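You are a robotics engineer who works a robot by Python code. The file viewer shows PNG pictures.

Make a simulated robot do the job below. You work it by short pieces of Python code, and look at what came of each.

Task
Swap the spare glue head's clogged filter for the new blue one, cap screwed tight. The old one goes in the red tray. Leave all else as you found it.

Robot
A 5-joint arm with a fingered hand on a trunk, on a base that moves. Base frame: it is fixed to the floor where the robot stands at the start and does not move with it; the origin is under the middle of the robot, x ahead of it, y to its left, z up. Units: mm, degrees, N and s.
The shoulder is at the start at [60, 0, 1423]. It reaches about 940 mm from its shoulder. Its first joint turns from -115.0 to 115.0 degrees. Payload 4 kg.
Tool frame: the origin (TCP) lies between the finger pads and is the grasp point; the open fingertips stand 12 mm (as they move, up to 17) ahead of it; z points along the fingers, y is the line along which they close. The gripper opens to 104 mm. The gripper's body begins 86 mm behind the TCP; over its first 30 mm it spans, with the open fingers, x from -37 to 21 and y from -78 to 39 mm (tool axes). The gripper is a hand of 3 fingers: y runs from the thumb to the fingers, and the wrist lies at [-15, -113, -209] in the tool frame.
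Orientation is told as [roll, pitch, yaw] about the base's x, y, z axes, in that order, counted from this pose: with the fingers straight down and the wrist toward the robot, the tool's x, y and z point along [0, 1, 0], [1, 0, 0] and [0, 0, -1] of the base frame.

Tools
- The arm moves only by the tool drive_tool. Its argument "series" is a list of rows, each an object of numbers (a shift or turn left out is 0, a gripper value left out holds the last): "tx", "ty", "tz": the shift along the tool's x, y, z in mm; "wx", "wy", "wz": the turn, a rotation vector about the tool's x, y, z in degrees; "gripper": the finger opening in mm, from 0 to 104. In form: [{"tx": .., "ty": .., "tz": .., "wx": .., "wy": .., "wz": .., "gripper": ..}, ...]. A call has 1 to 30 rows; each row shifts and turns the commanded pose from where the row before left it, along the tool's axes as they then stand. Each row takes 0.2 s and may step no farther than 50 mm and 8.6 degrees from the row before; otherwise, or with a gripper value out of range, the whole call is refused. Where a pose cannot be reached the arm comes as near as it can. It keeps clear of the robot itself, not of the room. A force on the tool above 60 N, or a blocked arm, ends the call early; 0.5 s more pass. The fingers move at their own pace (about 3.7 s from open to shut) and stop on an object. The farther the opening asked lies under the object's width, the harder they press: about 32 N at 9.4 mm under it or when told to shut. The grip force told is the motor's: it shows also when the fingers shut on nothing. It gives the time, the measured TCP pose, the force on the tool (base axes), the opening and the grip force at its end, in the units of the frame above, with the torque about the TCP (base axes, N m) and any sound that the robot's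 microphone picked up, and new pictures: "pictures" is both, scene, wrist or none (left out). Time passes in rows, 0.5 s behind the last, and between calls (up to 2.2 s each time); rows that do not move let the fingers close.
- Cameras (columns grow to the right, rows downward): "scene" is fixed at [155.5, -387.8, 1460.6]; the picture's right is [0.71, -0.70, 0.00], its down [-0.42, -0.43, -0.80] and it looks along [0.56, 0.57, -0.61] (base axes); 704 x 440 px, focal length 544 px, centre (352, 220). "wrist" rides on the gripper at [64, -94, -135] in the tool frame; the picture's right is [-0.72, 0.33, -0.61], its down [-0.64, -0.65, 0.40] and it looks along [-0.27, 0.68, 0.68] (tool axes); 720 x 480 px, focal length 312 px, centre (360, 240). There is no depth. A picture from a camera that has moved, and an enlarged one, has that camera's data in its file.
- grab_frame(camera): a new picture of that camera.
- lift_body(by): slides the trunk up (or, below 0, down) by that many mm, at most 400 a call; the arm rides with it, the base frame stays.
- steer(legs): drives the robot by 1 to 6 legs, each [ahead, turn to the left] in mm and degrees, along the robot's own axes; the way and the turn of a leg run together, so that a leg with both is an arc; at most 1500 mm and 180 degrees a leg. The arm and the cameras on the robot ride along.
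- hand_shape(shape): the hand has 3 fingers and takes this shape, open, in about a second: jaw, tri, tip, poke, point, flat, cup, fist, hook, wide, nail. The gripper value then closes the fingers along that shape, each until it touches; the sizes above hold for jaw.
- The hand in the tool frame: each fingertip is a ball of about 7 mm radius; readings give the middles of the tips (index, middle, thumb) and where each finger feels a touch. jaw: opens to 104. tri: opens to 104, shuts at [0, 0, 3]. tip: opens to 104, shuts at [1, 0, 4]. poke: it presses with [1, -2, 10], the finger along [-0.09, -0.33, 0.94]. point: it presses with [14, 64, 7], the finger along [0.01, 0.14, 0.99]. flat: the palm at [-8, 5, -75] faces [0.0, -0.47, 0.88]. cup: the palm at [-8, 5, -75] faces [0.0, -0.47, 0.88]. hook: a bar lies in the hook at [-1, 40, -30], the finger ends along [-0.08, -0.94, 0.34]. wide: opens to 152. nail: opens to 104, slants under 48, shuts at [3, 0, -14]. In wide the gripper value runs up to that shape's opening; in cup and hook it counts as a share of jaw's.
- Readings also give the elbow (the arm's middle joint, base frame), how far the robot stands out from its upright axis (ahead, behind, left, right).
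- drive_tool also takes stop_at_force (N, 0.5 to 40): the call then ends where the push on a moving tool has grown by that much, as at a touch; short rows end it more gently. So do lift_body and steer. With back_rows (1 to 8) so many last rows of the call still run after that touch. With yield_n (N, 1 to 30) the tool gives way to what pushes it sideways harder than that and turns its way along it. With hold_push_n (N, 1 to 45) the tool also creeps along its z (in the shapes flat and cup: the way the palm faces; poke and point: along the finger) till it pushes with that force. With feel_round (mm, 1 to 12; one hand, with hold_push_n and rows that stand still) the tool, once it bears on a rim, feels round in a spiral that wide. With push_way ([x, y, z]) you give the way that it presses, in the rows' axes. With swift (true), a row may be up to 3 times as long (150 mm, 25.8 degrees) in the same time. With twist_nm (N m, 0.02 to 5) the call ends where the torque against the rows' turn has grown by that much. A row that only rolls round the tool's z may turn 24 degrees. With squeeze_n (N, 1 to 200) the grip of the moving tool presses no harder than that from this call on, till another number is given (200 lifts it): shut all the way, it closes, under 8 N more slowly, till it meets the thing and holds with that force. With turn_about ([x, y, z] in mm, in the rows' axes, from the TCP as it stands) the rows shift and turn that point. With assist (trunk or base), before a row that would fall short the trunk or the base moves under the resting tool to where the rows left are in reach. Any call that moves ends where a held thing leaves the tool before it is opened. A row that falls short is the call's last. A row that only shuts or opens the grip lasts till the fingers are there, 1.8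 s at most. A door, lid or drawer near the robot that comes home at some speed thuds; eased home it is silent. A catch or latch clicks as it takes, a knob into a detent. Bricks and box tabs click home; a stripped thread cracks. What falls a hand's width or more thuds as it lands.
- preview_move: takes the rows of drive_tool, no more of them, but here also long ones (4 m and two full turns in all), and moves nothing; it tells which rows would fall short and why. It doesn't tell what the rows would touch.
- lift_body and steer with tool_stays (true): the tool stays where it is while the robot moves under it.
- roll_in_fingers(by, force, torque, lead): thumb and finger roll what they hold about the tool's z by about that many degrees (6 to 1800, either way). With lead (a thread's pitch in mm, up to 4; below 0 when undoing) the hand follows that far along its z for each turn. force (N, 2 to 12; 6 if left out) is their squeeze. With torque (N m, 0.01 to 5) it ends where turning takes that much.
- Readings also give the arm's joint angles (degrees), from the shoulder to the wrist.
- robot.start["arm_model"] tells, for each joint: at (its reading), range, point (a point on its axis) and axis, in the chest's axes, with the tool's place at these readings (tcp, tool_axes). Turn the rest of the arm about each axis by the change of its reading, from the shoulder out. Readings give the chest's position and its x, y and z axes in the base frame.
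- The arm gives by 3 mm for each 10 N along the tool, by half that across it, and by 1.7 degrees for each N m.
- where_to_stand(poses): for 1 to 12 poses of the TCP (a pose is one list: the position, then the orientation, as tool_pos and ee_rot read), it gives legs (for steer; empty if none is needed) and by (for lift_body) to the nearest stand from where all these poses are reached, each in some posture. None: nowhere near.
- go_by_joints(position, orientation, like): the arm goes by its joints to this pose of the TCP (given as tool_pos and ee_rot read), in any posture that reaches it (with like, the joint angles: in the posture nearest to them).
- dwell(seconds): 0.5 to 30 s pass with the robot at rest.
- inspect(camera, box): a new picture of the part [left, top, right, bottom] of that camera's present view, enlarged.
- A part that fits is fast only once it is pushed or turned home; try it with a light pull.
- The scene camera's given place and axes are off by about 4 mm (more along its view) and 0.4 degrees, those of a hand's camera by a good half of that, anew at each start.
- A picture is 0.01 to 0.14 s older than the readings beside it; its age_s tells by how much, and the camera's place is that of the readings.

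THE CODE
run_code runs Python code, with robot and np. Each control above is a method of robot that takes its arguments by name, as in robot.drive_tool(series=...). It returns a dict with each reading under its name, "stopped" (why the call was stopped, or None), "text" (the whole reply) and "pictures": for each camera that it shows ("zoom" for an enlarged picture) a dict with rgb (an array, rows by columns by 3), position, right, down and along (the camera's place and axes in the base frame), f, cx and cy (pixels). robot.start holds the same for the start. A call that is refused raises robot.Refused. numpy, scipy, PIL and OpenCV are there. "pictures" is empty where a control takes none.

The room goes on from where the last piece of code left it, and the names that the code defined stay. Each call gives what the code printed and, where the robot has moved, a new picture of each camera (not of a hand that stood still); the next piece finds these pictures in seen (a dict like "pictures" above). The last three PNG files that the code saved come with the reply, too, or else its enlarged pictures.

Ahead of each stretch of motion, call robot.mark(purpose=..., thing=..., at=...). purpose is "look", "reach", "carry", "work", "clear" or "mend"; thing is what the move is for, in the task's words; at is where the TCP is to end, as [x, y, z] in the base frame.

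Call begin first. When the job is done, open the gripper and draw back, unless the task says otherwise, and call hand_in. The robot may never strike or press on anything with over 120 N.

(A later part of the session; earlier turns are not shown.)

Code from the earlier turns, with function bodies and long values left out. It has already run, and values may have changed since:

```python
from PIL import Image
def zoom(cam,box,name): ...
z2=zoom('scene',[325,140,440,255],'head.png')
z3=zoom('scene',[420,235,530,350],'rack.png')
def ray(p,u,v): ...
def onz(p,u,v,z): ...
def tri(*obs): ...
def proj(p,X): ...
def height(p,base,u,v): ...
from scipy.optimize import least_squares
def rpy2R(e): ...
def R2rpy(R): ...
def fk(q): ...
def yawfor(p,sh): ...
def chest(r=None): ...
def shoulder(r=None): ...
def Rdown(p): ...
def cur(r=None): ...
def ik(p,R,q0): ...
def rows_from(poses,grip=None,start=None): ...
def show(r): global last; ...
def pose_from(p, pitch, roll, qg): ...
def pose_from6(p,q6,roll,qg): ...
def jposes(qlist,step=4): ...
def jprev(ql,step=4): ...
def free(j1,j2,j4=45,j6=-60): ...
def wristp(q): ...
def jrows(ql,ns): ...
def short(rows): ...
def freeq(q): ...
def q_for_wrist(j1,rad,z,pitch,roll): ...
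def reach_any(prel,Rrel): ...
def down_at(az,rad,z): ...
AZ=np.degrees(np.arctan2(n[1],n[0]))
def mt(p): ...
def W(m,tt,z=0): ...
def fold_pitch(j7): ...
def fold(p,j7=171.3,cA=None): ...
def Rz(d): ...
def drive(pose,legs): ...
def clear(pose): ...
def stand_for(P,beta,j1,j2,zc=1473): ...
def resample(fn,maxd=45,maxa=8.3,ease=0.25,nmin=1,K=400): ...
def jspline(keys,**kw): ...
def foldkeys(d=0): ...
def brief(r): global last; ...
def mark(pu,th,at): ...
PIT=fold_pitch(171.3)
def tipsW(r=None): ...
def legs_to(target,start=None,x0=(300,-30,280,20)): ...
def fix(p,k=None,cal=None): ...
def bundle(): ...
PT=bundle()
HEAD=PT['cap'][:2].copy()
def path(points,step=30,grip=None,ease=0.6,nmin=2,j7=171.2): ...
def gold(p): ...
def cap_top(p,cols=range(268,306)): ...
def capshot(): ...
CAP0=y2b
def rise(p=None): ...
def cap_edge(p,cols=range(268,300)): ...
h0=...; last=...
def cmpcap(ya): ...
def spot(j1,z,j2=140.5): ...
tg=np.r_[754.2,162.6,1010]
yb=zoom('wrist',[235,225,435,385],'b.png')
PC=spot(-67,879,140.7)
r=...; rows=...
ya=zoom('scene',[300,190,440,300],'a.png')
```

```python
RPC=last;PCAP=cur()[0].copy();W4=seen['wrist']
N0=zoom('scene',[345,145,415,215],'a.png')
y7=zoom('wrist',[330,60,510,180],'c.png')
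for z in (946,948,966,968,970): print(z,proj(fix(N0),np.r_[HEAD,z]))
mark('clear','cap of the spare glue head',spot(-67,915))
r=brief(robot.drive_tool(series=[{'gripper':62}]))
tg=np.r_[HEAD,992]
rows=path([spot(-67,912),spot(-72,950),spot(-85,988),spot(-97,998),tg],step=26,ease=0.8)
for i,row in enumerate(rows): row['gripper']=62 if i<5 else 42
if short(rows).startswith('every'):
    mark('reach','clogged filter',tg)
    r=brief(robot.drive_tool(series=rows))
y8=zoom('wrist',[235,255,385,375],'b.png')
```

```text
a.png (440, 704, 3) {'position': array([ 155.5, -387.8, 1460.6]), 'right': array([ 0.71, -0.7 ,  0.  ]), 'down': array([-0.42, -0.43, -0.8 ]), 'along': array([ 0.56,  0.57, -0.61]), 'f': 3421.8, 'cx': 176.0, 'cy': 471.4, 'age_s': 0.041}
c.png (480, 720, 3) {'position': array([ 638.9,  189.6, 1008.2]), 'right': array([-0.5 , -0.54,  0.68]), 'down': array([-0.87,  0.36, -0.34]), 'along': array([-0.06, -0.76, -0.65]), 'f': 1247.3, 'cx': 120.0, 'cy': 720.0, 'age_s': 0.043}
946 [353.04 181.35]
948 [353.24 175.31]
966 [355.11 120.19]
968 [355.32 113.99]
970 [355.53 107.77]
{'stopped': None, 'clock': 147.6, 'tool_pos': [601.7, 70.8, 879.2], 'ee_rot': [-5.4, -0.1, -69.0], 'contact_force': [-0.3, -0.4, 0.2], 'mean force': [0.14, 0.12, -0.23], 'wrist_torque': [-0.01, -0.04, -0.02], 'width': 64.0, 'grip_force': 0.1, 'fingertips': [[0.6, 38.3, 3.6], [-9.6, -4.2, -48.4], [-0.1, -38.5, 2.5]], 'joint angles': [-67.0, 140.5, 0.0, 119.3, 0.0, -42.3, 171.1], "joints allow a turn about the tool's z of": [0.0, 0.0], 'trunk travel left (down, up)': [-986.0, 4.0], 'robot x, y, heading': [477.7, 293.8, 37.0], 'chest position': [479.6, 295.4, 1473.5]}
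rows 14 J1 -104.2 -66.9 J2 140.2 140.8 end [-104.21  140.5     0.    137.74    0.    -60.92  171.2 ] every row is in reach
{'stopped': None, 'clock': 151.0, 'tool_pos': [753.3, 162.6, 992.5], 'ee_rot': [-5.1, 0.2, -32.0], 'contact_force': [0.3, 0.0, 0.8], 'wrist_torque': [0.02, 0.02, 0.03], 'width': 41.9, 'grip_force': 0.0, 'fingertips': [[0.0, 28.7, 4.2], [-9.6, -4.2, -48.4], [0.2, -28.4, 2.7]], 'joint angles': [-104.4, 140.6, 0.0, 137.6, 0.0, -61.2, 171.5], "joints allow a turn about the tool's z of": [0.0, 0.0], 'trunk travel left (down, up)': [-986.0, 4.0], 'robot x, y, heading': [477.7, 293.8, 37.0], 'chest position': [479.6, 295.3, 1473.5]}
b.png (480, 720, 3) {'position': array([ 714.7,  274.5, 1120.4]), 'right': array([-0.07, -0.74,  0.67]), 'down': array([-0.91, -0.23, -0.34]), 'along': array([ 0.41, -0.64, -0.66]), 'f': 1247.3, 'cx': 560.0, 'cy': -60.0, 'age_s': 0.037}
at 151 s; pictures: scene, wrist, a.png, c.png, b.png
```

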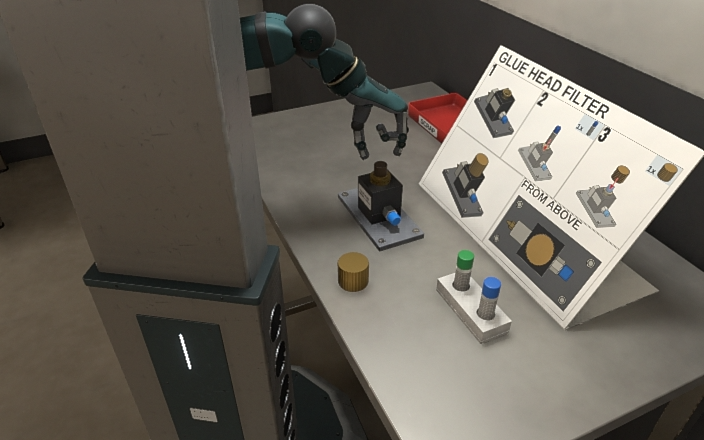

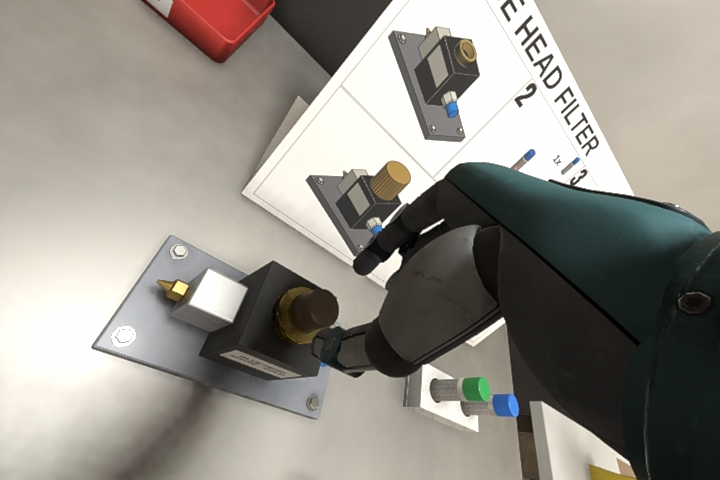

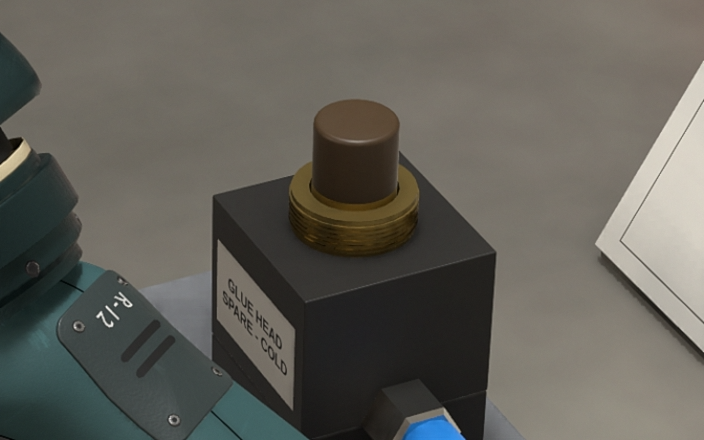

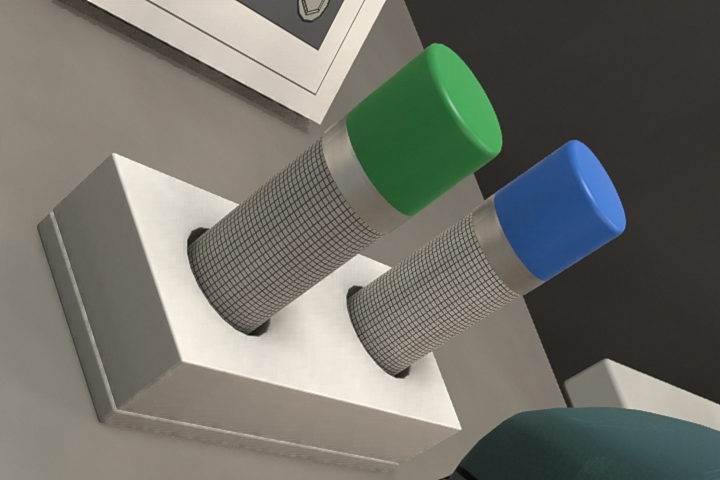

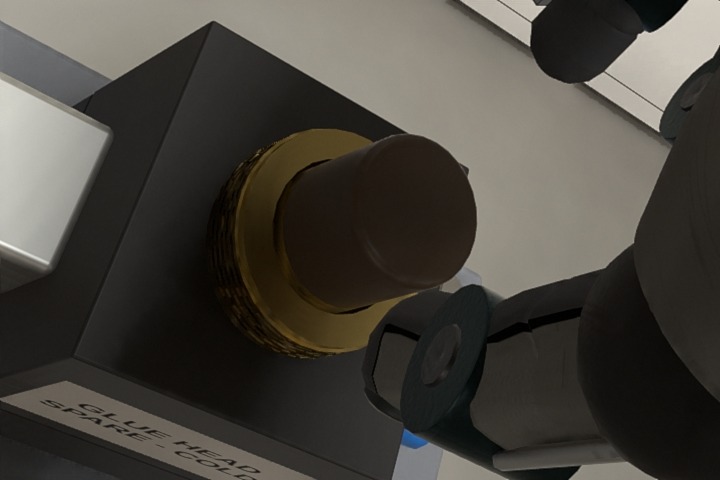

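```python
R5=last;W5=seen['wrist']
print(tri((fix(N0),356,120),(fix(y8),416,207)))
HEAD=np.array([753.7,162.0])
tg=np.r_[HEAD,959.5]
rows=path([tg],step=12,ease=0.9)
mark('reach','clogged filter',tg)
r=brief(robot.drive_tool(series=rows))
r=brief(robot.drive_tool(series=[{'gripper':0}],squeeze_n=12))
ROLD=last
O0=(zoom('scene',[345,145,415,215],'a.png'),zoom('wrist',[250,245,400,365],'b.png'))
```

```text
(array([753.39, 160.33, 966.89]), [np.float64(0.586203204973865), np.float64(0.5862032049739243)])
rows 4 J1 -104.4 -104.4 J2 140.3 140.5 end [-104.36  140.51    0.    132.51    0.    -55.71  171.2 ] every row is in reach
{'stopped': None, 'clock': 152.3, 'tool_pos': [753.5, 161.3, 958.4], 'ee_rot': [-5.3, 0.0, -31.6], 'contact_force': [-0.4, 0.1, -0.1], 'wrist_torque': [-0.03, -0.02, -0.05], 'width': 41.9, 'grip_force': 0.0, 'fingertips': [[0.0, 28.7, 4.2], [-9.6, -4.2, -48.4], [0.2, -28.4, 2.7]], 'joint angles': [-104.4, 140.7, 0.0, 132.3, 0.0, -55.7, 171.3], "joints allow a turn about the tool's z of": [0.0, 0.0], 'trunk travel left (down, up)': [-986.0, 4.0], 'robot x, y, heading': [477.7, 293.8, 37.0], 'chest position': [479.5, 295.4, 1473.5]}
{'stopped': None, 'clock': 154.0, 'tool_pos': [753.7, 161.2, 958.3], 'ee_rot': [-5.3, 0.0, -31.6], 'contact_force': [0.3, -0.6, 0.4], 'mean force': [0.09, -0.06, 0.06], 'wrist_torque': [0.01, 0.0, 0.0], 'width': 16.9, 'grip_force': 12.2, 'fingertips': [[0.9, 14.3, 3.6], [-9.0, -2.8, -52.8], [0.2, -19.0, 3.1]], 'touch': [[1.4, 9.7, 3.0], None, [-0.4, -13.6, 3.1]], 'joint angles': [-104.4, 140.7, 0.0, 132.3, 0.0, -55.7, 171.3], "joints allow a turn about the tool's z of": [0.0, 0.0], 'trunk travel left (down, up)': [-986.0, 4.0], 'robot x, y, heading': [477.7, 293.8, 37.0], 'chest position': [479.7, 295.3, 1473.5]}
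a.png (440, 704, 3) {'position': array([ 155.5, -387.8, 1460.6]), 'right': array([ 0.71, -0.7 ,  0.  ]), 'down': array([-0.42, -0.43, -0.8 ]), 'along': array([ 0.56,  0.57, -0.61]), 'f': 3421.8, 'cx': 176.0, 'cy': 471.4, 'age_s': 0.039}
b.png (480, 720, 3) {'position': array([ 714.8,  276. , 1087.3]), 'right': array([-0.07, -0.73,  0.68]), 'down': array([-0.91, -0.23, -0.34]), 'along': array([ 0.41, -0.64, -0.65]), 'f': 1247.3, 'cx': 500.0, 'cy': -20.0, 'age_s': 0.04}
at 154 s; pictures: scene, wrist, a.png, b.png
```

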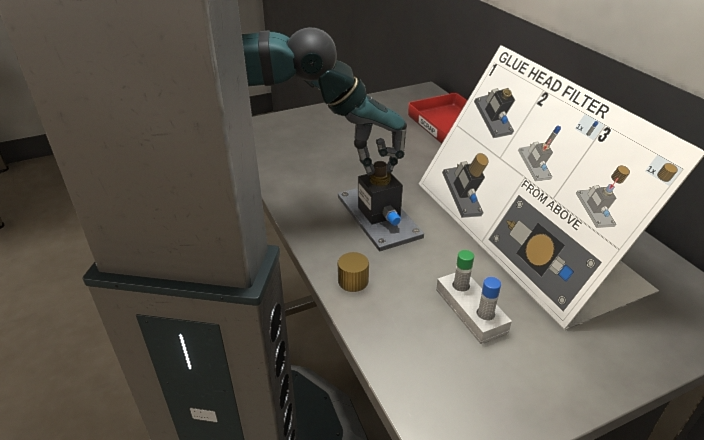

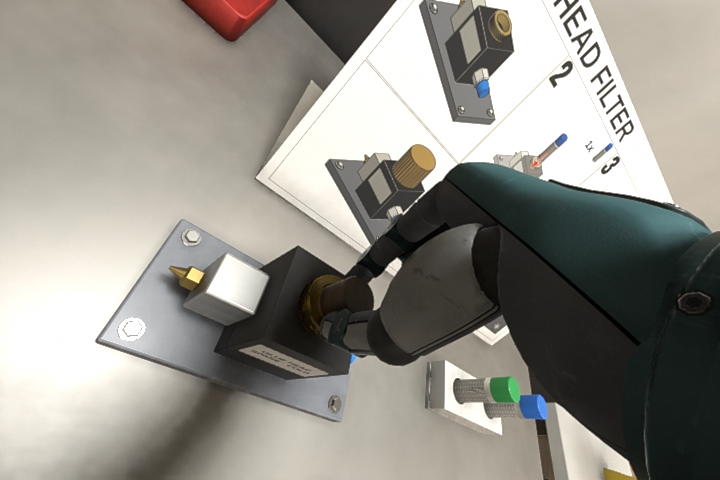

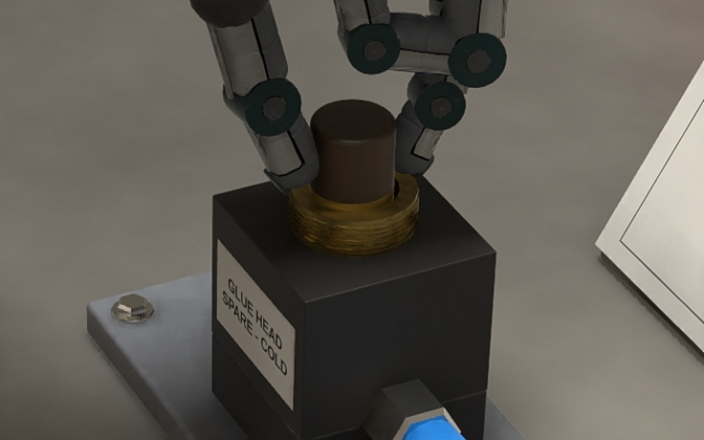

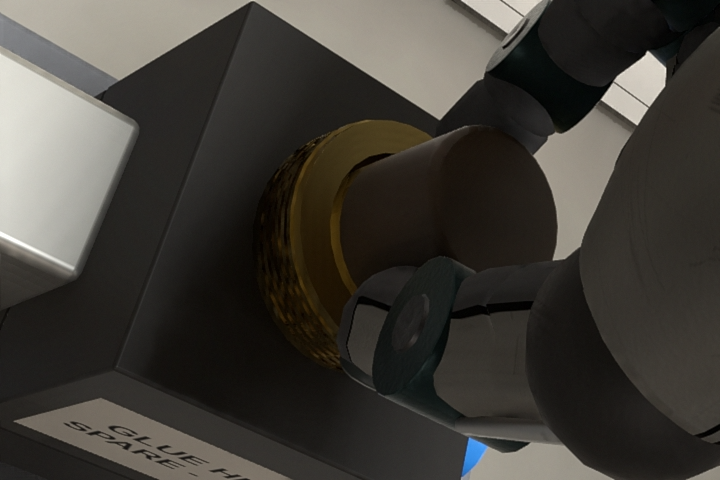

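```python
tg=np.r_[753.8,161.4,1026]
rows=path([tg],step=9,ease=0)
mark('carry','clogged filter',tg)
r=brief(robot.drive_tool(series=rows,stop_at_force=10))
O1=(zoom('scene',[335,115,425,205],'a.png'),zoom('wrist',[235,245,385,365],'b.png'));ROLD1=last
```

```text
rows 8 J1 -104.3 -104.2 J2 140.5 141.2 end [-104.27  141.2     0.    142.9     0.    -66.78  171.2 ] 6: the arm would meet the robot's body; short by 5.0 mm and 0.0 degrees
{'stopped': None, 'clock': 156.7, 'tool_pos': [753.6, 160.0, 1011.4], 'ee_rot': [-5.3, 0.0, -31.9], 'contact_force': [-0.3, -0.1, 0.0], 'wrist_torque': [0.01, 0.0, 0.03], 'width': 16.9, 'grip_force': 12.0, 'fingertips': [[0.9, 14.3, 3.6], [-8.2, -2.3, -59.3], [0.2, -19.0, 3.1]], 'touch': [[1.5, 9.8, 4.0], None, [0.1, -14.0, 2.6]], 'joint angles': [-104.3, 140.9, 0.0, 140.7, 0.0, -64.2, 171.2], 'out of reach, approached as far as the arm can': "row 7 (row 7: the arm would meet the robot's body; short by 7.0 mm and 0.0 degrees)", "joints allow a turn about the tool's z of": [0.0, 0.0], 'trunk travel left (down, up)': [-986.0, 4.0], 'robot x, y, heading': [477.7, 293.8, 37.0], 'chest position': [479.6, 295.4, 1473.5]}
a.png (440, 704, 3) {'position': array([ 155.5, -387.8, 1460.6]), 'right': array([ 0.71, -0.7 ,  0.  ]), 'down': array([-0.42, -0.43, -0.8 ]), 'along': array([ 0.56,  0.57, -0.61]), 'f': 2661.4, 'cx': 215.1, 'cy': 513.3, 'age_s': 0.032}
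b.png (480, 720, 3) {'position': array([ 714.1,  274.7, 1139.8]), 'right': array([-0.07, -0.73,  0.68]), 'down': array([-0.91, -0.23, -0.34]), 'along': array([ 0.41, -0.64, -0.65]), 'f': 1247.3, 'cx': 560.0, 'cy': -20.0, 'age_s': 0.034}
at 157 s; pictures: scene, wrist, a.png, b.png
```

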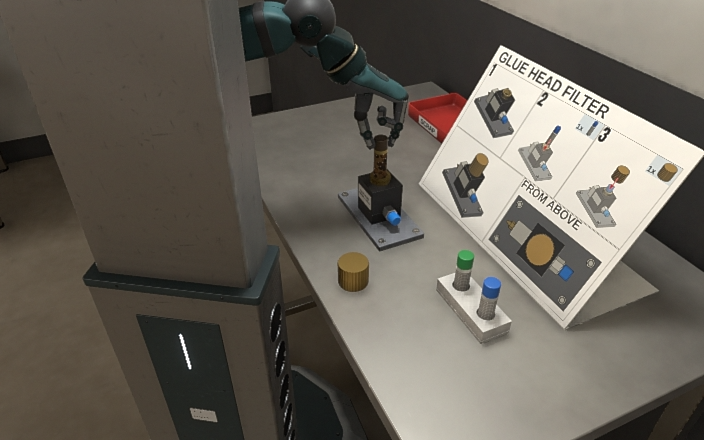

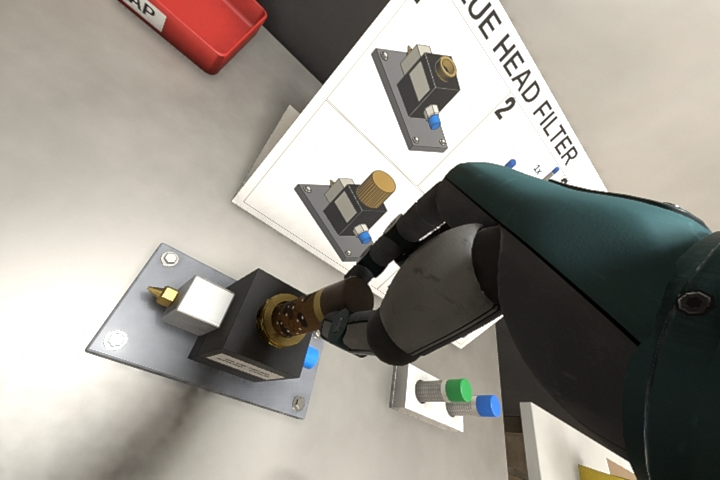

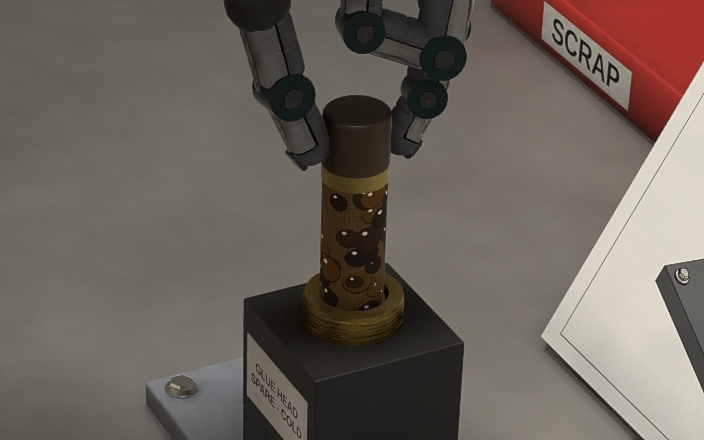

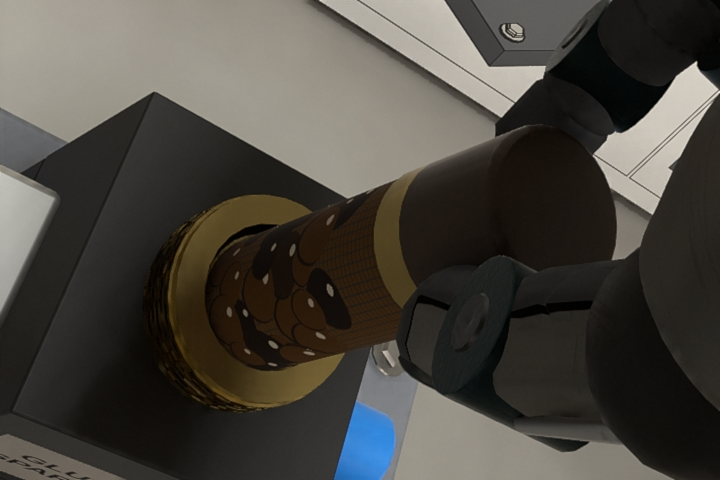

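```python
J2MAX=140.5
_fold=fold
def fold(p,j7=171.2,cA=None,cap=True):
    pp,R,q=_fold(p,j7,cA)
    if cap and q[1]>J2MAX and cA is None:
        c,A=chest();p=np.array(p,float)
        f=lambda x: fk([x[0],J2MAX,0,x[1],0,x[2],j7])[0]-A.T@(p-c)
        x=least_squares(f,[q[0],q[3],q[5]]).x;q=np.array([x[0],J2MAX,0,x[1],0,x[2],j7]);pp,R=fk(q)
        return c+A@pp,A@R,q
    return pp,R,q
def run(rows,**kw):
    s=short(rows)
    assert s.startswith('every'),s
    return brief(robot.drive_tool(series=rows,**kw))
tg=np.r_[753.8,161.2,1027]
rows=path([tg],step=6,ease=0)
mark('carry','clogged filter',tg)
r=run(rows,stop_at_force=8)
O2=(zoom('scene',[335,115,425,205],'a.png'),zoom('wrist',[235,245,385,365],'b.png'));ROLD2=last
```

```text
rows 3 J1 -104.2 -104.1 J2 140.5 140.5 end [-104.23  140.5     0.    143.1     0.    -65.37  171.2 ] every row is in reach
{'stopped': None, 'clock': 157.8, 'tool_pos': [753.6, 161.3, 1027.2], 'ee_rot': [-5.4, -0.7, -31.6], 'contact_force': [0.2, 0.1, -0.2], 'wrist_torque': [-0.05, -0.07, -0.01], 'width': 16.9, 'grip_force': 12.0, 'fingertips': [[0.9, 14.3, 3.6], [-8.2, -2.3, -59.3], [0.2, -19.0, 3.1]], 'touch': [[1.5, 10.2, 4.3], None, [-0.8, -13.4, 2.9]], 'joint angles': [-104.5, 140.4, 0.0, 143.2, 0.0, -65.4, 171.3], "joints allow a turn about the tool's z of": [0.0, 0.0], 'trunk travel left (down, up)': [-986.0, 4.0], 'robot x, y, heading': [477.7, 293.8, 37.0], 'chest position': [479.7, 295.3, 1473.5]}
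a.png (440, 704, 3) {'position': array([ 155.5, -387.8, 1460.6]), 'right': array([ 0.71, -0.7 ,  0.  ]), 'down': array([-0.42, -0.43, -0.8 ]), 'along': array([ 0.56,  0.57, -0.61]), 'f': 2661.4, 'cx': 215.1, 'cy': 513.3, 'age_s': 0.024}
b.png (480, 720, 3) {'position': array([ 712.1,  277.3, 1153.9]), 'right': array([-0.08, -0.73,  0.68]), 'down': array([-0.91, -0.24, -0.35]), 'along': array([ 0.42, -0.65, -0.64]), 'f': 1247.3, 'cx': 560.0, 'cy': -20.0, 'age_s': 0.026}
at 158 s; pictures: scene, wrist, a.png, b.png
```

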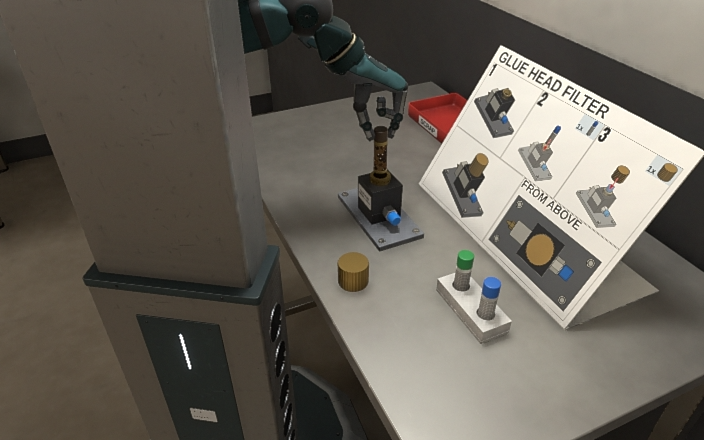

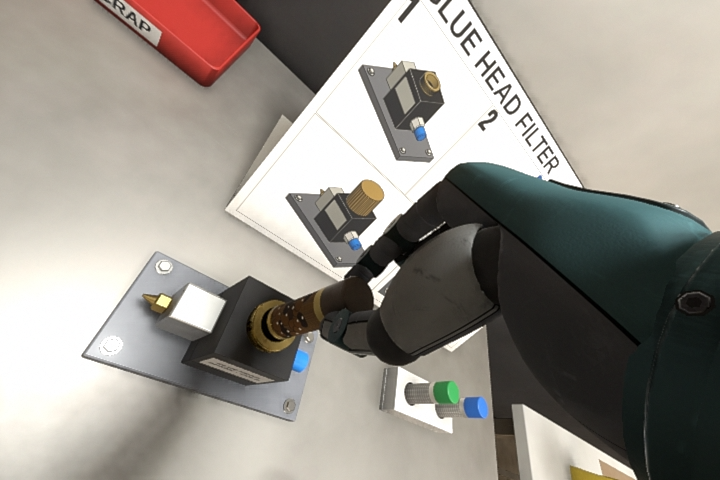

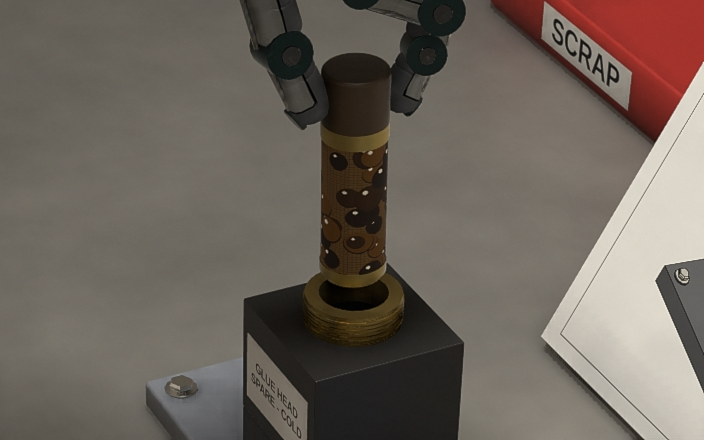

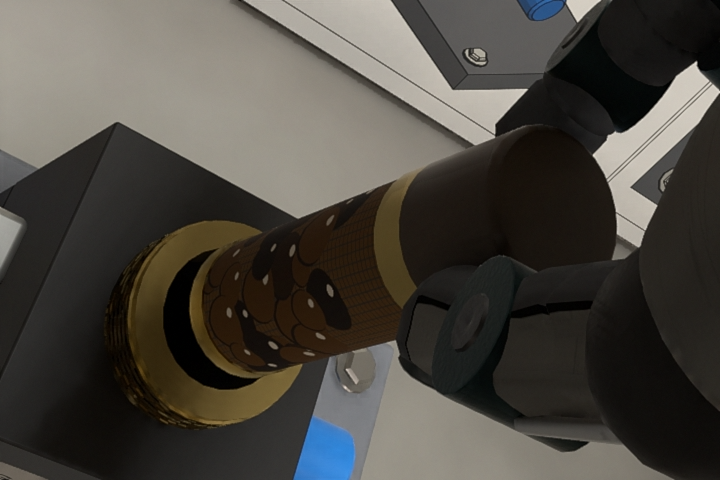

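```python
PO=spot(-79,924.5);print(PO,mt(PO))
rows=path([spot(-97,1025),spot(-88,1003),spot(-81,962),spot(-79,931)],step=22,ease=0.9)
mark('carry','clogged filter',PO)
r=run(rows)
rows=path([np.r_[PO[:2],921.5]],step=1.5,ease=0)
r=run(rows,stop_at_force=1.8)
ya=zoom('scene',[315,180,435,300],'a.png');yb=zoom('wrist',[215,225,425,385],'b.png')
```

```text
[657.92  84.83 924.5 ] [107.9  301.25]
rows 12 J1 -103.3 -79.0 J2 140.4 140.5 end [-79.   140.49   0.   127.93   0.   -51.1  171.2 ] every row is in reach
{'stopped': None, 'clock': 160.6, 'tool_pos': [659.0, 83.6, 930.2], 'ee_rot': [-5.1, -0.2, -57.0], 'contact_force': [0.4, 0.2, 0.8], 'wrist_torque': [-0.03, 0.0, -0.03], 'width': 16.9, 'grip_force': 12.4, 'fingertips': [[0.9, 14.3, 3.6], [-8.2, -2.3, -59.3], [1.7, -19.1, 2.6]], 'touch': [[1.3, 10.5, 3.5], None, [2.3, -13.6, 3.0]], 'joint angles': [-79.2, 140.3, 0.0, 127.9, 0.0, -50.7, 171.5], "joints allow a turn about the tool's z of": [0.0, 0.0], 'trunk travel left (down, up)': [-986.0, 4.0], 'robot x, y, heading': [477.7, 293.8, 37.0], 'chest position': [479.6, 295.4, 1473.5]}
rows 6 J1 -79.1 -79.0 J2 140.5 140.5 end [-79.01 140.5    0.   126.32   0.   -49.35 171.2 ] every row is in reach
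{'stopped': "stopped in row 6: the force on the tool changed by as much as was asked; the commanded pose now lies on the row's line, as far along as the tool got", 'clock': 162.4, 'tool_pos': [657.6, 85.8, 924.0], 'ee_rot': [-5.4, -0.3, -57.2], 'contact_force': [-0.4, -0.6, 1.3], 'wrist_torque': [0.0, 0.01, -0.01], 'width': 16.9, 'grip_force': 11.7, 'fingertips': [[0.9, 14.3, 3.6], [-8.2, -2.3, -59.3], [1.3, -19.0, 3.2]], 'touch': [[0.5, 9.7, 3.9], None, [0.1, -13.9, 2.8]], 'joint angles': [-79.0, 140.1, 0.0, 127.0, 0.0, -49.5, 171.4], "joints allow a turn about the tool's z of": [0.0, 0.0], 'trunk travel left (down, up)': [-986.0, 4.0], 'robot x, y, heading': [477.7, 293.8, 37.0], 'chest position': [479.6, 295.4, 1473.5], 'stopped in row 6': "the force on the tool changed by as much as was asked; the commanded pose now lies on the row's line, as far along as the tool got"}
a.png (440, 704, 3) {'position': array([ 155.5, -387.8, 1460.6]), 'right': array([ 0.71, -0.7 ,  0.  ]), 'down': array([-0.42, -0.43, -0.8 ]), 'along': array([ 0.56,  0.57, -0.61]), 'f': 1996.0, 'cx': 267.7, 'cy': 146.7, 'age_s': 0.029}
b.png (480, 720, 3) {'position': array([ 670. ,  206.2, 1052.9]), 'right': array([-0.38, -0.63,  0.68]), 'down': array([-0.92,  0.18, -0.35]), 'along': array([ 0.1 , -0.76, -0.65]), 'f': 935.5, 'cx': 480.0, 'cy': 45.0, 'age_s': 0.031}
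at 162 s; pictures: scene, wrist, a.png, b.png
```

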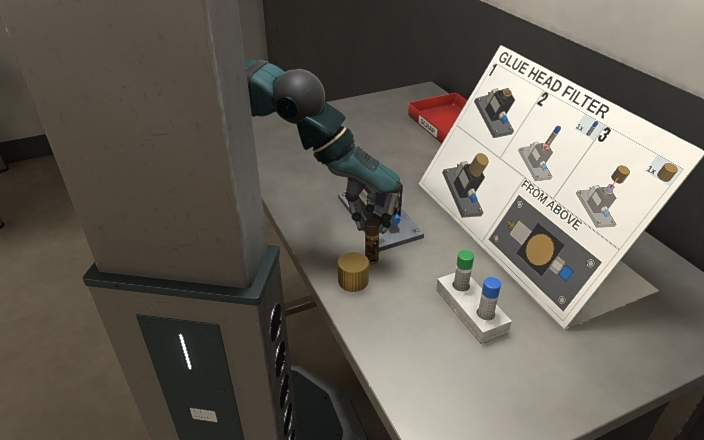

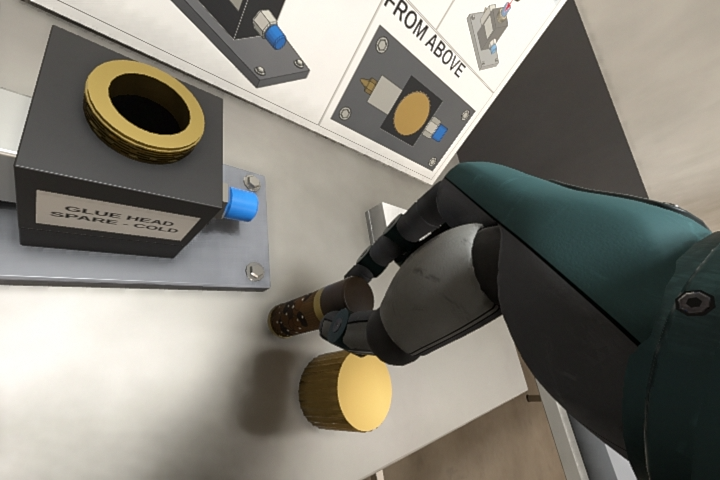

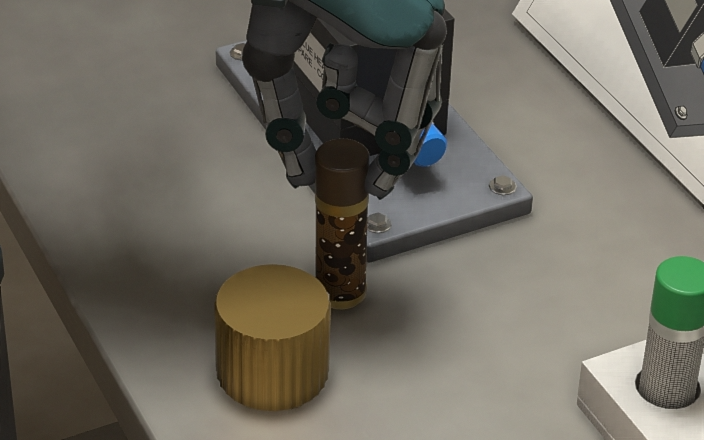

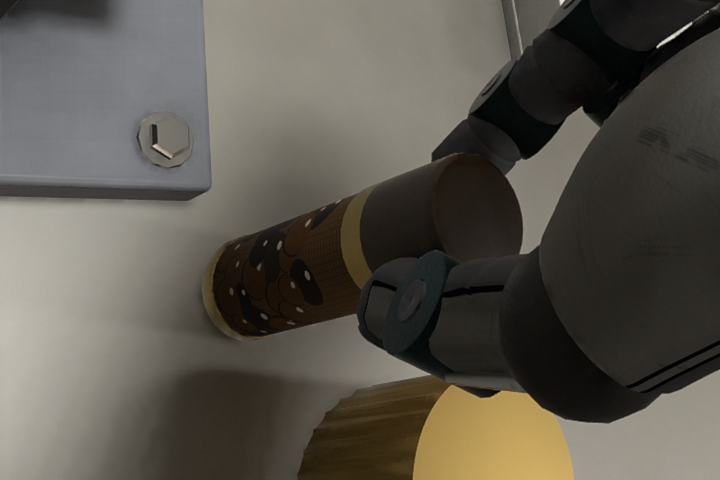

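```python
RPO=last
BLUE=PT['blue'][:2].copy()
def basepose(r=None):
    c,A=chest(r);return np.array([c[0],c[1],np.degrees(np.arctan2(A[1,0],A[0,0]))])
SH0=basepose();print(SH0,mt(SH0))
def clear(pose):
    C=np.r_[pose[:2],0];Q=Rz(pose[2])
    col=[-mt(C+Q@np.array([x,y,0]))[0] for x in (-35,-145) for y in (-132,132)]
    return dict(column=round(min(col)),legR=round(np.linalg.norm(mt(C)-[47,-57])-27),legL=round(np.linalg.norm(mt(C)-[47,860])-27))
for b in (15,20,23,26,30):
    SB=stand_for(np.r_[BLUE,928],b,-108.5,140.2,1473.5);print(b,SB,mt(SB),clear(SB))
SB=stand_for(np.r_[BLUE,928],22,-108.5,140.2,1473.5)
legsB=legs_to(SB,x0=(-250,-25,200,-10));print(legsB)
```

```text
[479.6  295.4   36.91] [-130.87  439.54]
15 [536.25 142.44  -4.66] [-26.06 314.56] {'column': 26, 'legR': 352, 'legL': 523}
20 [513.05 129.61   0.34] [-43.59 294.67] {'column': 31, 'legR': 336, 'legL': 546}
23 [499.7  120.96   3.34] [-53.25 282.04] {'column': 34, 'legR': 327, 'legL': 560}
26 [486.82 111.62   6.34] [-62.24 268.91] {'column': 36, 'legR': 317, 'legL': 574}
30 [470.43  98.15  10.34] [-73.14 250.71] {'column': 37, 'legR': 303, 'legL': 594}
   [-162.08  360.92] 80 {'column': 38, 'legR': 440, 'legL': 514}
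   [-159.26  276.38] 104 {'column': -3, 'legR': 365, 'legL': 592}
   [-122.88  200.02] 127 {'column': -70, 'legR': 281, 'legL': 654}
   [-59.   144.56] 151 {'column': -132, 'legR': 201, 'legL': 696}
   [-89.73 175.6 ] 119 {'column': -96, 'legR': 243, 'legL': 671}
   [-99.19 218.23] 86 {'column': -30, 'legR': 285, 'legL': 631}
   [-84.47 259.35] 54 {'column': -2, 'legR': 316, 'legL': 588}
   [-50.11 286.3 ] 22 {'column': 33, 'legR': 330, 'legL': 555}
[[-340.75, 94.25], [177.02, -128.82]]
at 162 s; pictures: none, as the robot has not moved
```

```python
def shunt(target):
    s=basepose();u=lambda h:np.array([np.cos(np.radians(h)),np.sin(np.radians(h))])
    L=np.linalg.solve(np.array([u(s[2]),u(target[2])]).T,target[:2]-s[:2])
    legs=[[float(round(L[0],1)),0.],[0.,float(round(target[2]-s[2],2))],[float(round(L[1],1)),0.]]
    for i in range(3): ps=drive(s,legs[:i+1]);print(mt(ps),clear(ps))
    return legs
mark('clear','clogged filter',spot(-79,955))
r=brief(robot.drive_tool(series=[{'gripper':27},{'gripper':44}]))
tg=spot(-108.5,972,140.2)
rows=path([np.r_[cur()[0][:2],952],spot(-86,970,140.2),tg],step=22,ease=0.9)
mark('clear','clogged filter',tg)
r=run(rows)
RA=last;WA=robot.grab_frame(camera='wrist')['pictures']['wrist']
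legsB=shunt(SB);print(legsB)
mark('reach','new blue filter',np.r_[BLUE,972])
r=brief(robot.steer(legs=legsB))
print(mt(basepose()),clear(basepose()))
```

```text
{'stopped': None, 'clock': 164.0, 'tool_pos': [657.5, 85.8, 923.8], 'ee_rot': [-5.4, -0.3, -57.2], 'contact_force': [0.4, -0.5, 0.5], 'mean force': [0.3, -0.04, 0.43], 'wrist_torque': [0.01, 0.0, 0.0], 'width': 43.8, 'grip_force': 0.0, 'fingertips': [[-0.5, 28.4, 4.3], [-8.1, -3.8, -48.4], [-0.4, -30.3, 2.2]], 'joint angles': [-79.0, 140.1, 0.0, 126.9, 0.0, -49.5, 171.4], "joints allow a turn about the tool's z of": [0.0, 0.0], 'trunk travel left (down, up)': [-986.0, 4.0], 'robot x, y, heading': [477.7, 293.8, 37.0], 'chest position': [479.6, 295.4, 1473.5]}
rows 12 J1 -108.5 -79.0 J2 139.7 140.3 end [-108.5   140.2     0.    134.67    0.    -57.55  171.2 ] every row is in reach
{'stopped': None, 'clock': 166.9, 'tool_pos': [763.8, 178.3, 972.6], 'ee_rot': [-5.3, 0.3, -27.6], 'contact_force': [0.4, -0.6, 0.1], 'wrist_torque': [0.03, -0.01, 0.0], 'width': 44.0, 'grip_force': 0.1, 'fingertips': [[-0.5, 28.4, 4.3], [-8.4, -2.8, -48.4], [-0.4, -30.3, 2.2]], 'joint angles': [-108.5, 140.2, 0.0, 134.8, 0.0, -57.8, 171.2], "joints allow a turn about the tool's z of": [0.0, 0.0], 'trunk travel left (down, up)': [-986.0, 4.0], 'robot x, y, heading': [477.7, 293.8, 37.0], 'chest position': [479.6, 295.4, 1473.5]}
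[-298.19  186.09] {'column': 207, 'legR': 395, 'legL': 730}
[-298.19  186.09] {'column': 281, 'legR': 395, 'legL': 730}
[-50.08 286.33] {'column': 33, 'legR': 330, 'legL': 555}
[[-303.7, 0.0], [0.0, -34.57], [267.6, 0.0]]
{'stopped': "stopped in leg 3: the robot was blocked (the scanner: something stands in the base's way); the commanded pose is now the measured one", 'clock': 176.0, 'tool_pos': [577.6, -137.3, 972.1], 'ee_rot': [-5.3, 0.3, -62.5], 'contact_force': [-0.7, 0.9, -0.7], 'wrist_torque': [-0.01, 0.04, -0.01], 'width': 44.0, 'grip_force': 0.0, 'fingertips': [[-0.5, 28.4, 4.3], [-8.4, -2.8, -48.4], [-0.4, -30.3, 2.2]], 'joint angles': [-108.4, 140.3, 0.0, 134.7, 0.0, -57.8, 171.2], 'trunk travel left (down, up)': [-986.0, 4.0], 'robot x, y, heading': [413.9, 120.2, 2.1], 'chest position': [410.3, 120.1, 1472.9], 'stops so far': 1, 'stopped in leg 3': "the robot was blocked (the scanner: something stands in the base's way); the commanded pose is now the measured one"}
[-137.15  251.15] {'column': 121, 'legR': 332, 'legL': 609}
at 176 s; pictures: scene, wrist
```

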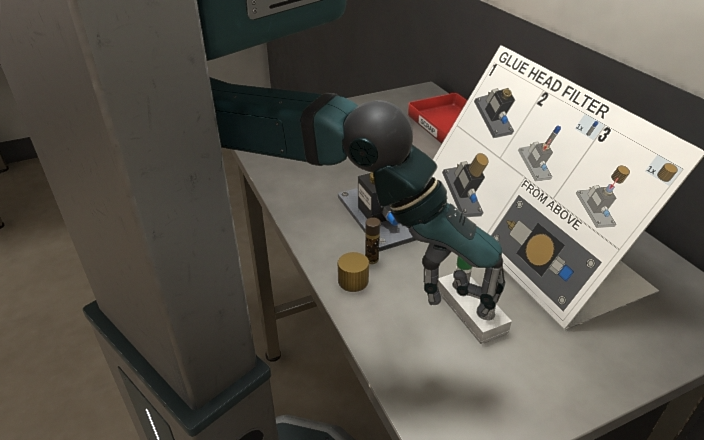

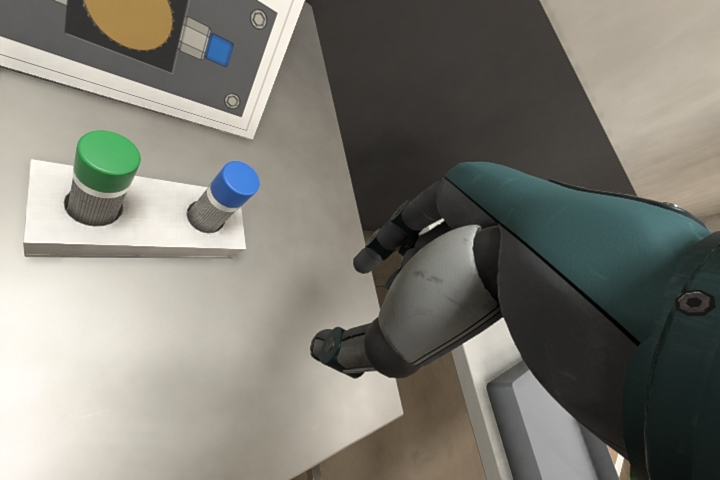

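```python
W6=seen['wrist'];R6=last
r=robot.grab_frame(camera='wrist');print(r['text'])
print(mt(onz(fix(W6),403,414,851.4)),mt(onz(fix(W6),293,479,851.4)))
y9=zoom('wrist',[170,145,290,245],'a.png')
print(tri((fix(z3),418,182),(fix(W6),241,178),(fix(y7),598,187)),onz(fix(W6),241,178,936.4))
for b in (14,16,18):
    SB=stand_for(np.r_[BLUE,928],b,-108.5,140.3,1473.5);print(b,SB,mt(SB),clear(SB))
def turn_arc(target):
    s=basepose();d=target[:2]-s[:2];ch=np.linalg.norm(d);dirn=np.degrees(np.arctan2(d[1],d[0]))
    a=2*(target[2]-dirn);L=ch/np.sinc(np.radians(a)/2/np.pi)
    legs=[[0.,float(round(target[2]-a-s[2],2))],[float(round(L,1)),float(round(a,2))]]
    for u in (0,.25,.5,.75,1): ps=drive(s,[legs[0],[L*u,a*u]]);print(mt(ps),round(ps[2]-AZ),clear(ps))
    return legs
SB=stand_for(np.r_[BLUE,928],17,-108.5,140.3,1473.5)
print(turn_arc(SB))
```

```text
taken
[ -5.25 -94.1 ] [-7.13 43.65]
a.png (480, 720, 3) {'position': array([ 601.9,  -19.4, 1101.7]), 'right': array([-0.43, -0.59,  0.68]), 'down': array([-0.9 ,  0.27, -0.34]), 'along': array([ 0.02, -0.76, -0.65]), 'f': 1496.8, 'cx': 984.0, 'cy': 456.0, 'age_s': 0.02}
(array([ 670.53, -130.83,  937.94]), [np.float64(0.7216634574105046), np.float64(0.9001678585723517), np.float64(0.7188941937665118)]) [ 671.14 -132.95  936.4 ]
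14 [540.9  145.29  -5.66] [-22.64 318.81] {'column': 25, 'legR': 355, 'legL': 519}
16 [531.38 140.56  -3.66] [-30.01 311.15] {'column': 27, 'legR': 349, 'legL': 527}
18 [522.04 135.51  -1.66] [-37.11 303.25] {'column': 30, 'legR': 343, 'legL': 536}
[-137.15  251.15] 40 {'column': 79, 'legR': 332, 'legL': 609}
[-113.49  268.98] 34 {'column': 68, 'legR': 336, 'legL': 585}
[-88.18 284.38] 28 {'column': 56, 'legR': 340, 'legL': 564}
[-61.46 297.17] 23 {'column': 43, 'legR': 343, 'legL': 546}
[-33.59 307.23] 17 {'column': 28, 'legR': 346, 'legL': 532}
[[0.0, 18.26], [118.6, -22.88]]
at 176 s; pictures: a.png
```

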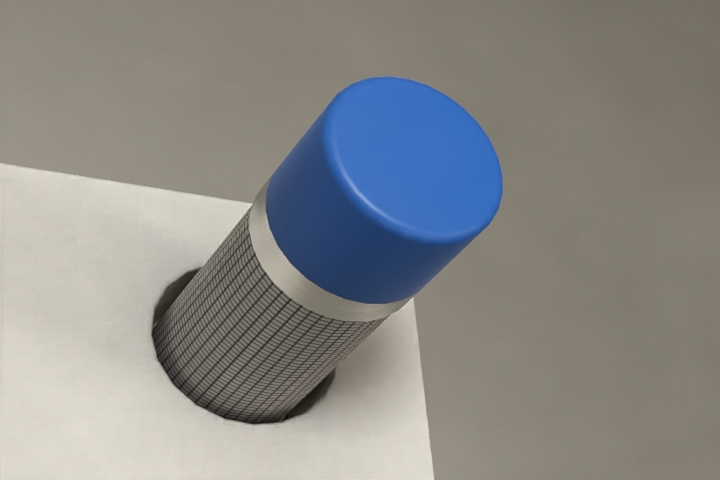

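```python
BLUE=np.array([671.0,-130.6])
c,A=chest();print('implied chest',cur()[0]-A@fk(np.array(last['joint angles']))[0],c)
SB=stand_for(np.r_[BLUE,928],18,-108.5,140.4,1473.5)
legs=turn_arc(SB);print(legs)
mark('reach','new blue filter',np.r_[BLUE,972])
r=brief(robot.steer(legs=legs))
print(mt(basepose()),clear(basepose()))
ya=zoom('scene',[445,225,545,325],'a.png');yb=zoom('wrist',[235,255,385,375],'b.png')
```

```text
implied chest [ 411.    121.09 1473.36] [ 410.3  120.1 1472.9]
[-137.15  251.15] 37 {'column': 86, 'legR': 332, 'legL': 609}
[-113.93  267.03] 32 {'column': 74, 'legR': 335, 'legL': 587}
[-89.5  280.96] 27 {'column': 60, 'legR': 337, 'legL': 568}
[-64.01 292.85] 23 {'column': 45, 'legR': 340, 'legL': 551}
[-37.64 302.63] 18 {'column': 30, 'legR': 342, 'legL': 537}
[[0.0, 15.09], [112.5, -18.71]]
{'stopped': "stopped in leg 1: the robot was blocked (the scanner: something stands in the base's way); the commanded pose is now the measured one", 'clock': 178.2, 'tool_pos': [580.4, -137.1, 971.8], 'ee_rot': [-5.3, 0.2, -62.1], 'contact_force': [0.3, -0.4, -0.3], 'wrist_torque': [0.0, 0.0, 0.02], 'width': 44.0, 'grip_force': 0.0, 'fingertips': [[-0.5, 28.4, 4.3], [-8.4, -2.8, -48.4], [-0.4, -30.3, 2.2]], 'joint angles': [-108.4, 140.3, 0.0, 134.7, 0.0, -57.8, 171.2], 'trunk travel left (down, up)': [-986.0, 4.0], 'robot x, y, heading': [413.9, 120.2, 2.5], 'chest position': [410.3, 120.1, 1472.9], 'stops so far': 2, 'stopped in leg 1': "the robot was blocked (the scanner: something stands in the base's way); the commanded pose is now the measured one"}
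[-137.15  251.15] {'column': 120, 'legR': 332, 'legL': 609}
a.png (440, 704, 3) {'position': array([ 155.5, -387.8, 1460.6]), 'right': array([ 0.71, -0.7 ,  0.  ]), 'down': array([-0.42, -0.43, -0.8 ]), 'along': array([ 0.56,  0.57, -0.61]), 'f': 2395.2, 'cx': -277.2, 'cy': -22.0, 'age_s': 0.039}
b.png (480, 720, 3) {'position': array([ 603.6,  -18.3, 1101.2]), 'right': array([-0.43, -0.6 ,  0.68]), 'down': array([-0.9 ,  0.26, -0.34]), 'along': array([ 0.03, -0.76, -0.65]), 'f': 1247.3, 'cx': 560.0, 'cy': -60.0, 'age_s': 0.04}
at 178 s; pictures: scene, wrist, a.png, b.png
```

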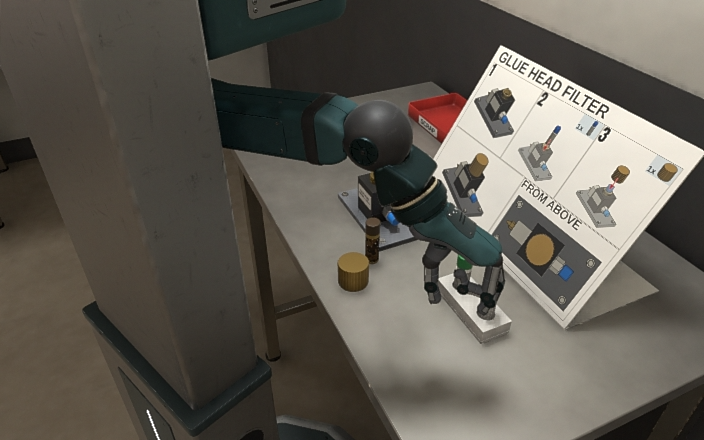

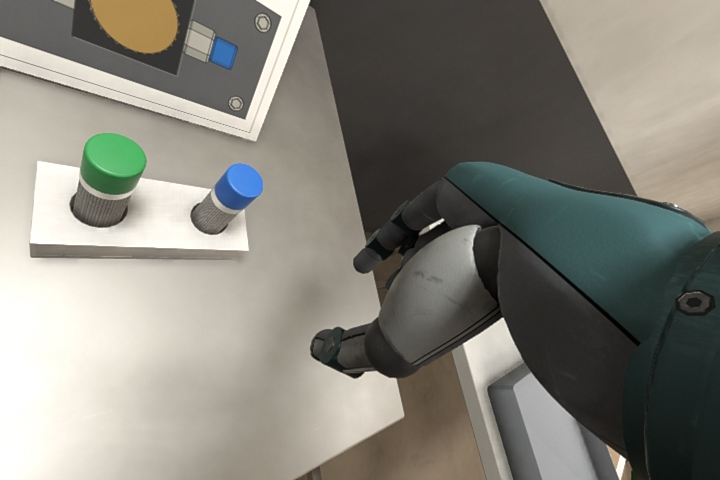

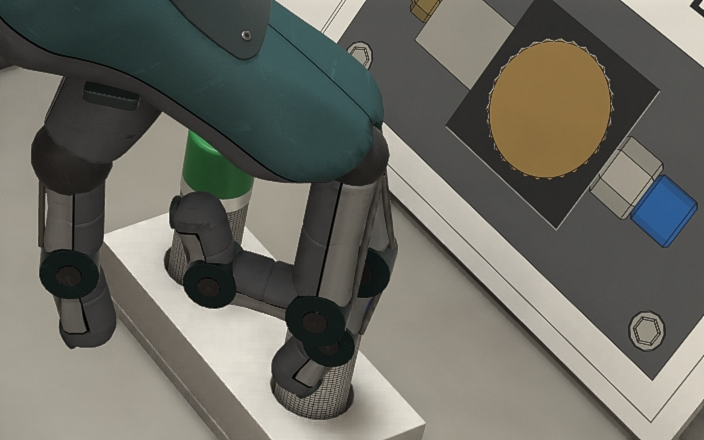

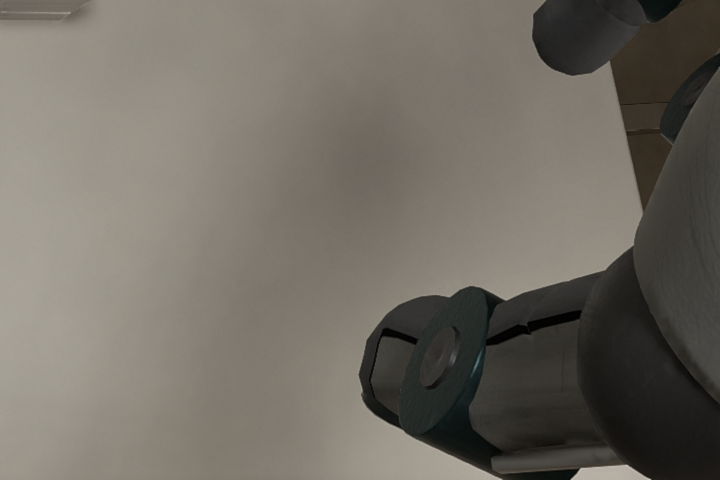

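```python
def clear(pose):
    C=np.r_[pose[:2],0];Q=Rz(pose[2])
    col=[-6-mt(C+Q@np.array([x,y,0]))[0] for x in (-37,-140) for y in (-128,128)]
    return dict(column=round(min(col)),legR=round(np.linalg.norm(mt(C)-[47,-57])-27),legL=round(np.linalg.norm(mt(C)-[47,860])-27))
for j2 in (140.4,141.7,142.3):
  for b in (14,16,18):
    SB=stand_for(np.r_[BLUE,928],b,-109.5,j2,1473.5);print(j2,b,mt(SB),clear(SB))
def back_turn_arc(target,back,verbose=False):
    s0=basepose();s=drive(s0,[[-back,0]]);d=target[:2]-s[:2];ch=np.linalg.norm(d);dirn=np.degrees(np.arctan2(d[1],d[0]))
    a=2*(target[2]-dirn);L=ch/np.sinc(np.radians(a)/2/np.pi)
    legs=[[-float(back),0.],[0.,float(round(target[2]-a-s[2],2))],[float(round(L,1)),float(round(a,2))]]
    cl=[clear(drive(s,[legs[1],[L*u,a*u]])) for u in np.linspace(0,1,9)]
    print(legs,[x['legR'] for x in cl],[x['column'] for x in cl])
    return legs
SB=stand_for(np.r_[BLUE,928],15,-109.5,141.8,1473.5)
for back in (100,130,160,200,250): back_turn_arc(SB,back)
```

```text
140.4 14 [-27.12 315.42] {'column': 26, 'legR': 353, 'legL': 523}
140.4 16 [-34.41 307.62] {'column': 29, 'legR': 347, 'legL': 531}
140.4 18 [-41.42 299.57] {'column': 31, 'legR': 340, 'legL': 540}
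141.7 14 [-31.03 321.34] {'column': 30, 'legR': 359, 'legL': 517}
141.7 16 [-38.53 313.4 ] {'column': 33, 'legR': 353, 'legL': 526}
141.7 18 [-45.74 305.2 ] {'column': 35, 'legR': 347, 'legL': 535}
142.3 14 [-32.85 324.08] {'column': 32, 'legR': 362, 'legL': 515}
142.3 16 [-40.43 316.07] {'column': 35, 'legR': 356, 'legL': 524}
142.3 18 [-47.73 307.81] {'column': 37, 'legR': 350, 'legL': 533}
[[-100.0, 0.0], [0.0, 19.28], [222.8, -26.32]] [360, 358, 357, 356, 355, 355, 355, 356, 357] [167, 153, 137, 121, 105, 87, 69, 51, 32]
[[-130.0, 0.0], [0.0, 17.82], [252.7, -24.86]] [373, 368, 364, 361, 358, 356, 356, 356, 357] [198, 180, 161, 141, 121, 99, 77, 55, 32]
[[-160.0, 0.0], [0.0, 16.67], [282.6, -23.71]] [388, 379, 372, 366, 362, 358, 356, 356, 357] [228, 207, 184, 160, 136, 111, 85, 59, 32]
[[-200.0, 0.0], [0.0, 15.47], [322.5, -22.51]] [410, 397, 385, 375, 367, 361, 358, 356, 357] [268, 242, 214, 186, 156, 126, 95, 64, 32]
[[-250.0, 0.0], [0.0, 14.33], [372.5, -21.37]] [441, 421, 403, 388, 376, 366, 359, 356, 357] [317, 285, 251, 217, 181, 145, 108, 70, 32]
at 178 s; pictures: none, as the robot has not moved
```

```python
legs=back_turn_arc(SB,130)
mark('mend','new blue filter',np.r_[BLUE,972])
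r=brief(robot.steer(legs=legs))
print(mt(basepose()),basepose()[2]-AZ,clear(basepose()))
ya=zoom('scene',[445,225,545,325],'a.png');yb=zoom('wrist',[235,245,385,365],'b.png')
```

```text
[[-130.0, 0.0], [0.0, 17.82], [252.7, -24.86]] [373, 368, 364, 361, 358, 356, 356, 356, 357] [198, 180, 161, 141, 121, 99, 77, 55, 32]
{'stopped': None, 'clock': 182.2, 'tool_pos': [660.1, -127.7, 971.3], 'ee_rot': [-5.4, 0.3, -69.5], 'contact_force': [-0.1, 0.1, 0.4], 'wrist_torque': [0.0, 0.01, 0.0], 'width': 44.0, 'grip_force': 0.1, 'fingertips': [[-0.5, 28.4, 4.3], [-8.4, -2.8, -48.4], [-0.4, -30.3, 2.2]], 'joint angles': [-108.4, 140.4, 0.0, 134.6, 0.0, -57.8, 171.2], 'trunk travel left (down, up)': [-986.0, 4.0], 'robot x, y, heading': [529.5, 150.2, -5.0], 'chest position': [527.2, 148.1, 1473.0], 'stops so far': 2}
[-36.48 316.84] 14.623751925434725 {'column': 34, 'legR': 356, 'legL': 523}
a.png (440, 704, 3) {'position': array([ 155.5, -387.8, 1460.6]), 'right': array([ 0.71, -0.7 ,  0.  ]), 'down': array([-0.42, -0.43, -0.8 ]), 'along': array([ 0.56,  0.57, -0.61]), 'f': 2395.2, 'cx': -277.2, 'cy': -22.0, 'age_s': 0.026}
b.png (480, 720, 3) {'position': array([ 700.5,  -14.4, 1100.9]), 'right': array([-0.5 , -0.54,  0.68]), 'down': array([-0.86,  0.38, -0.34]), 'along': array([-0.07, -0.75, -0.65]), 'f': 1247.3, 'cx': 560.0, 'cy': -20.0, 'age_s': 0.028}
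at 182 s; pictures: scene, wrist, a.png, b.png
```

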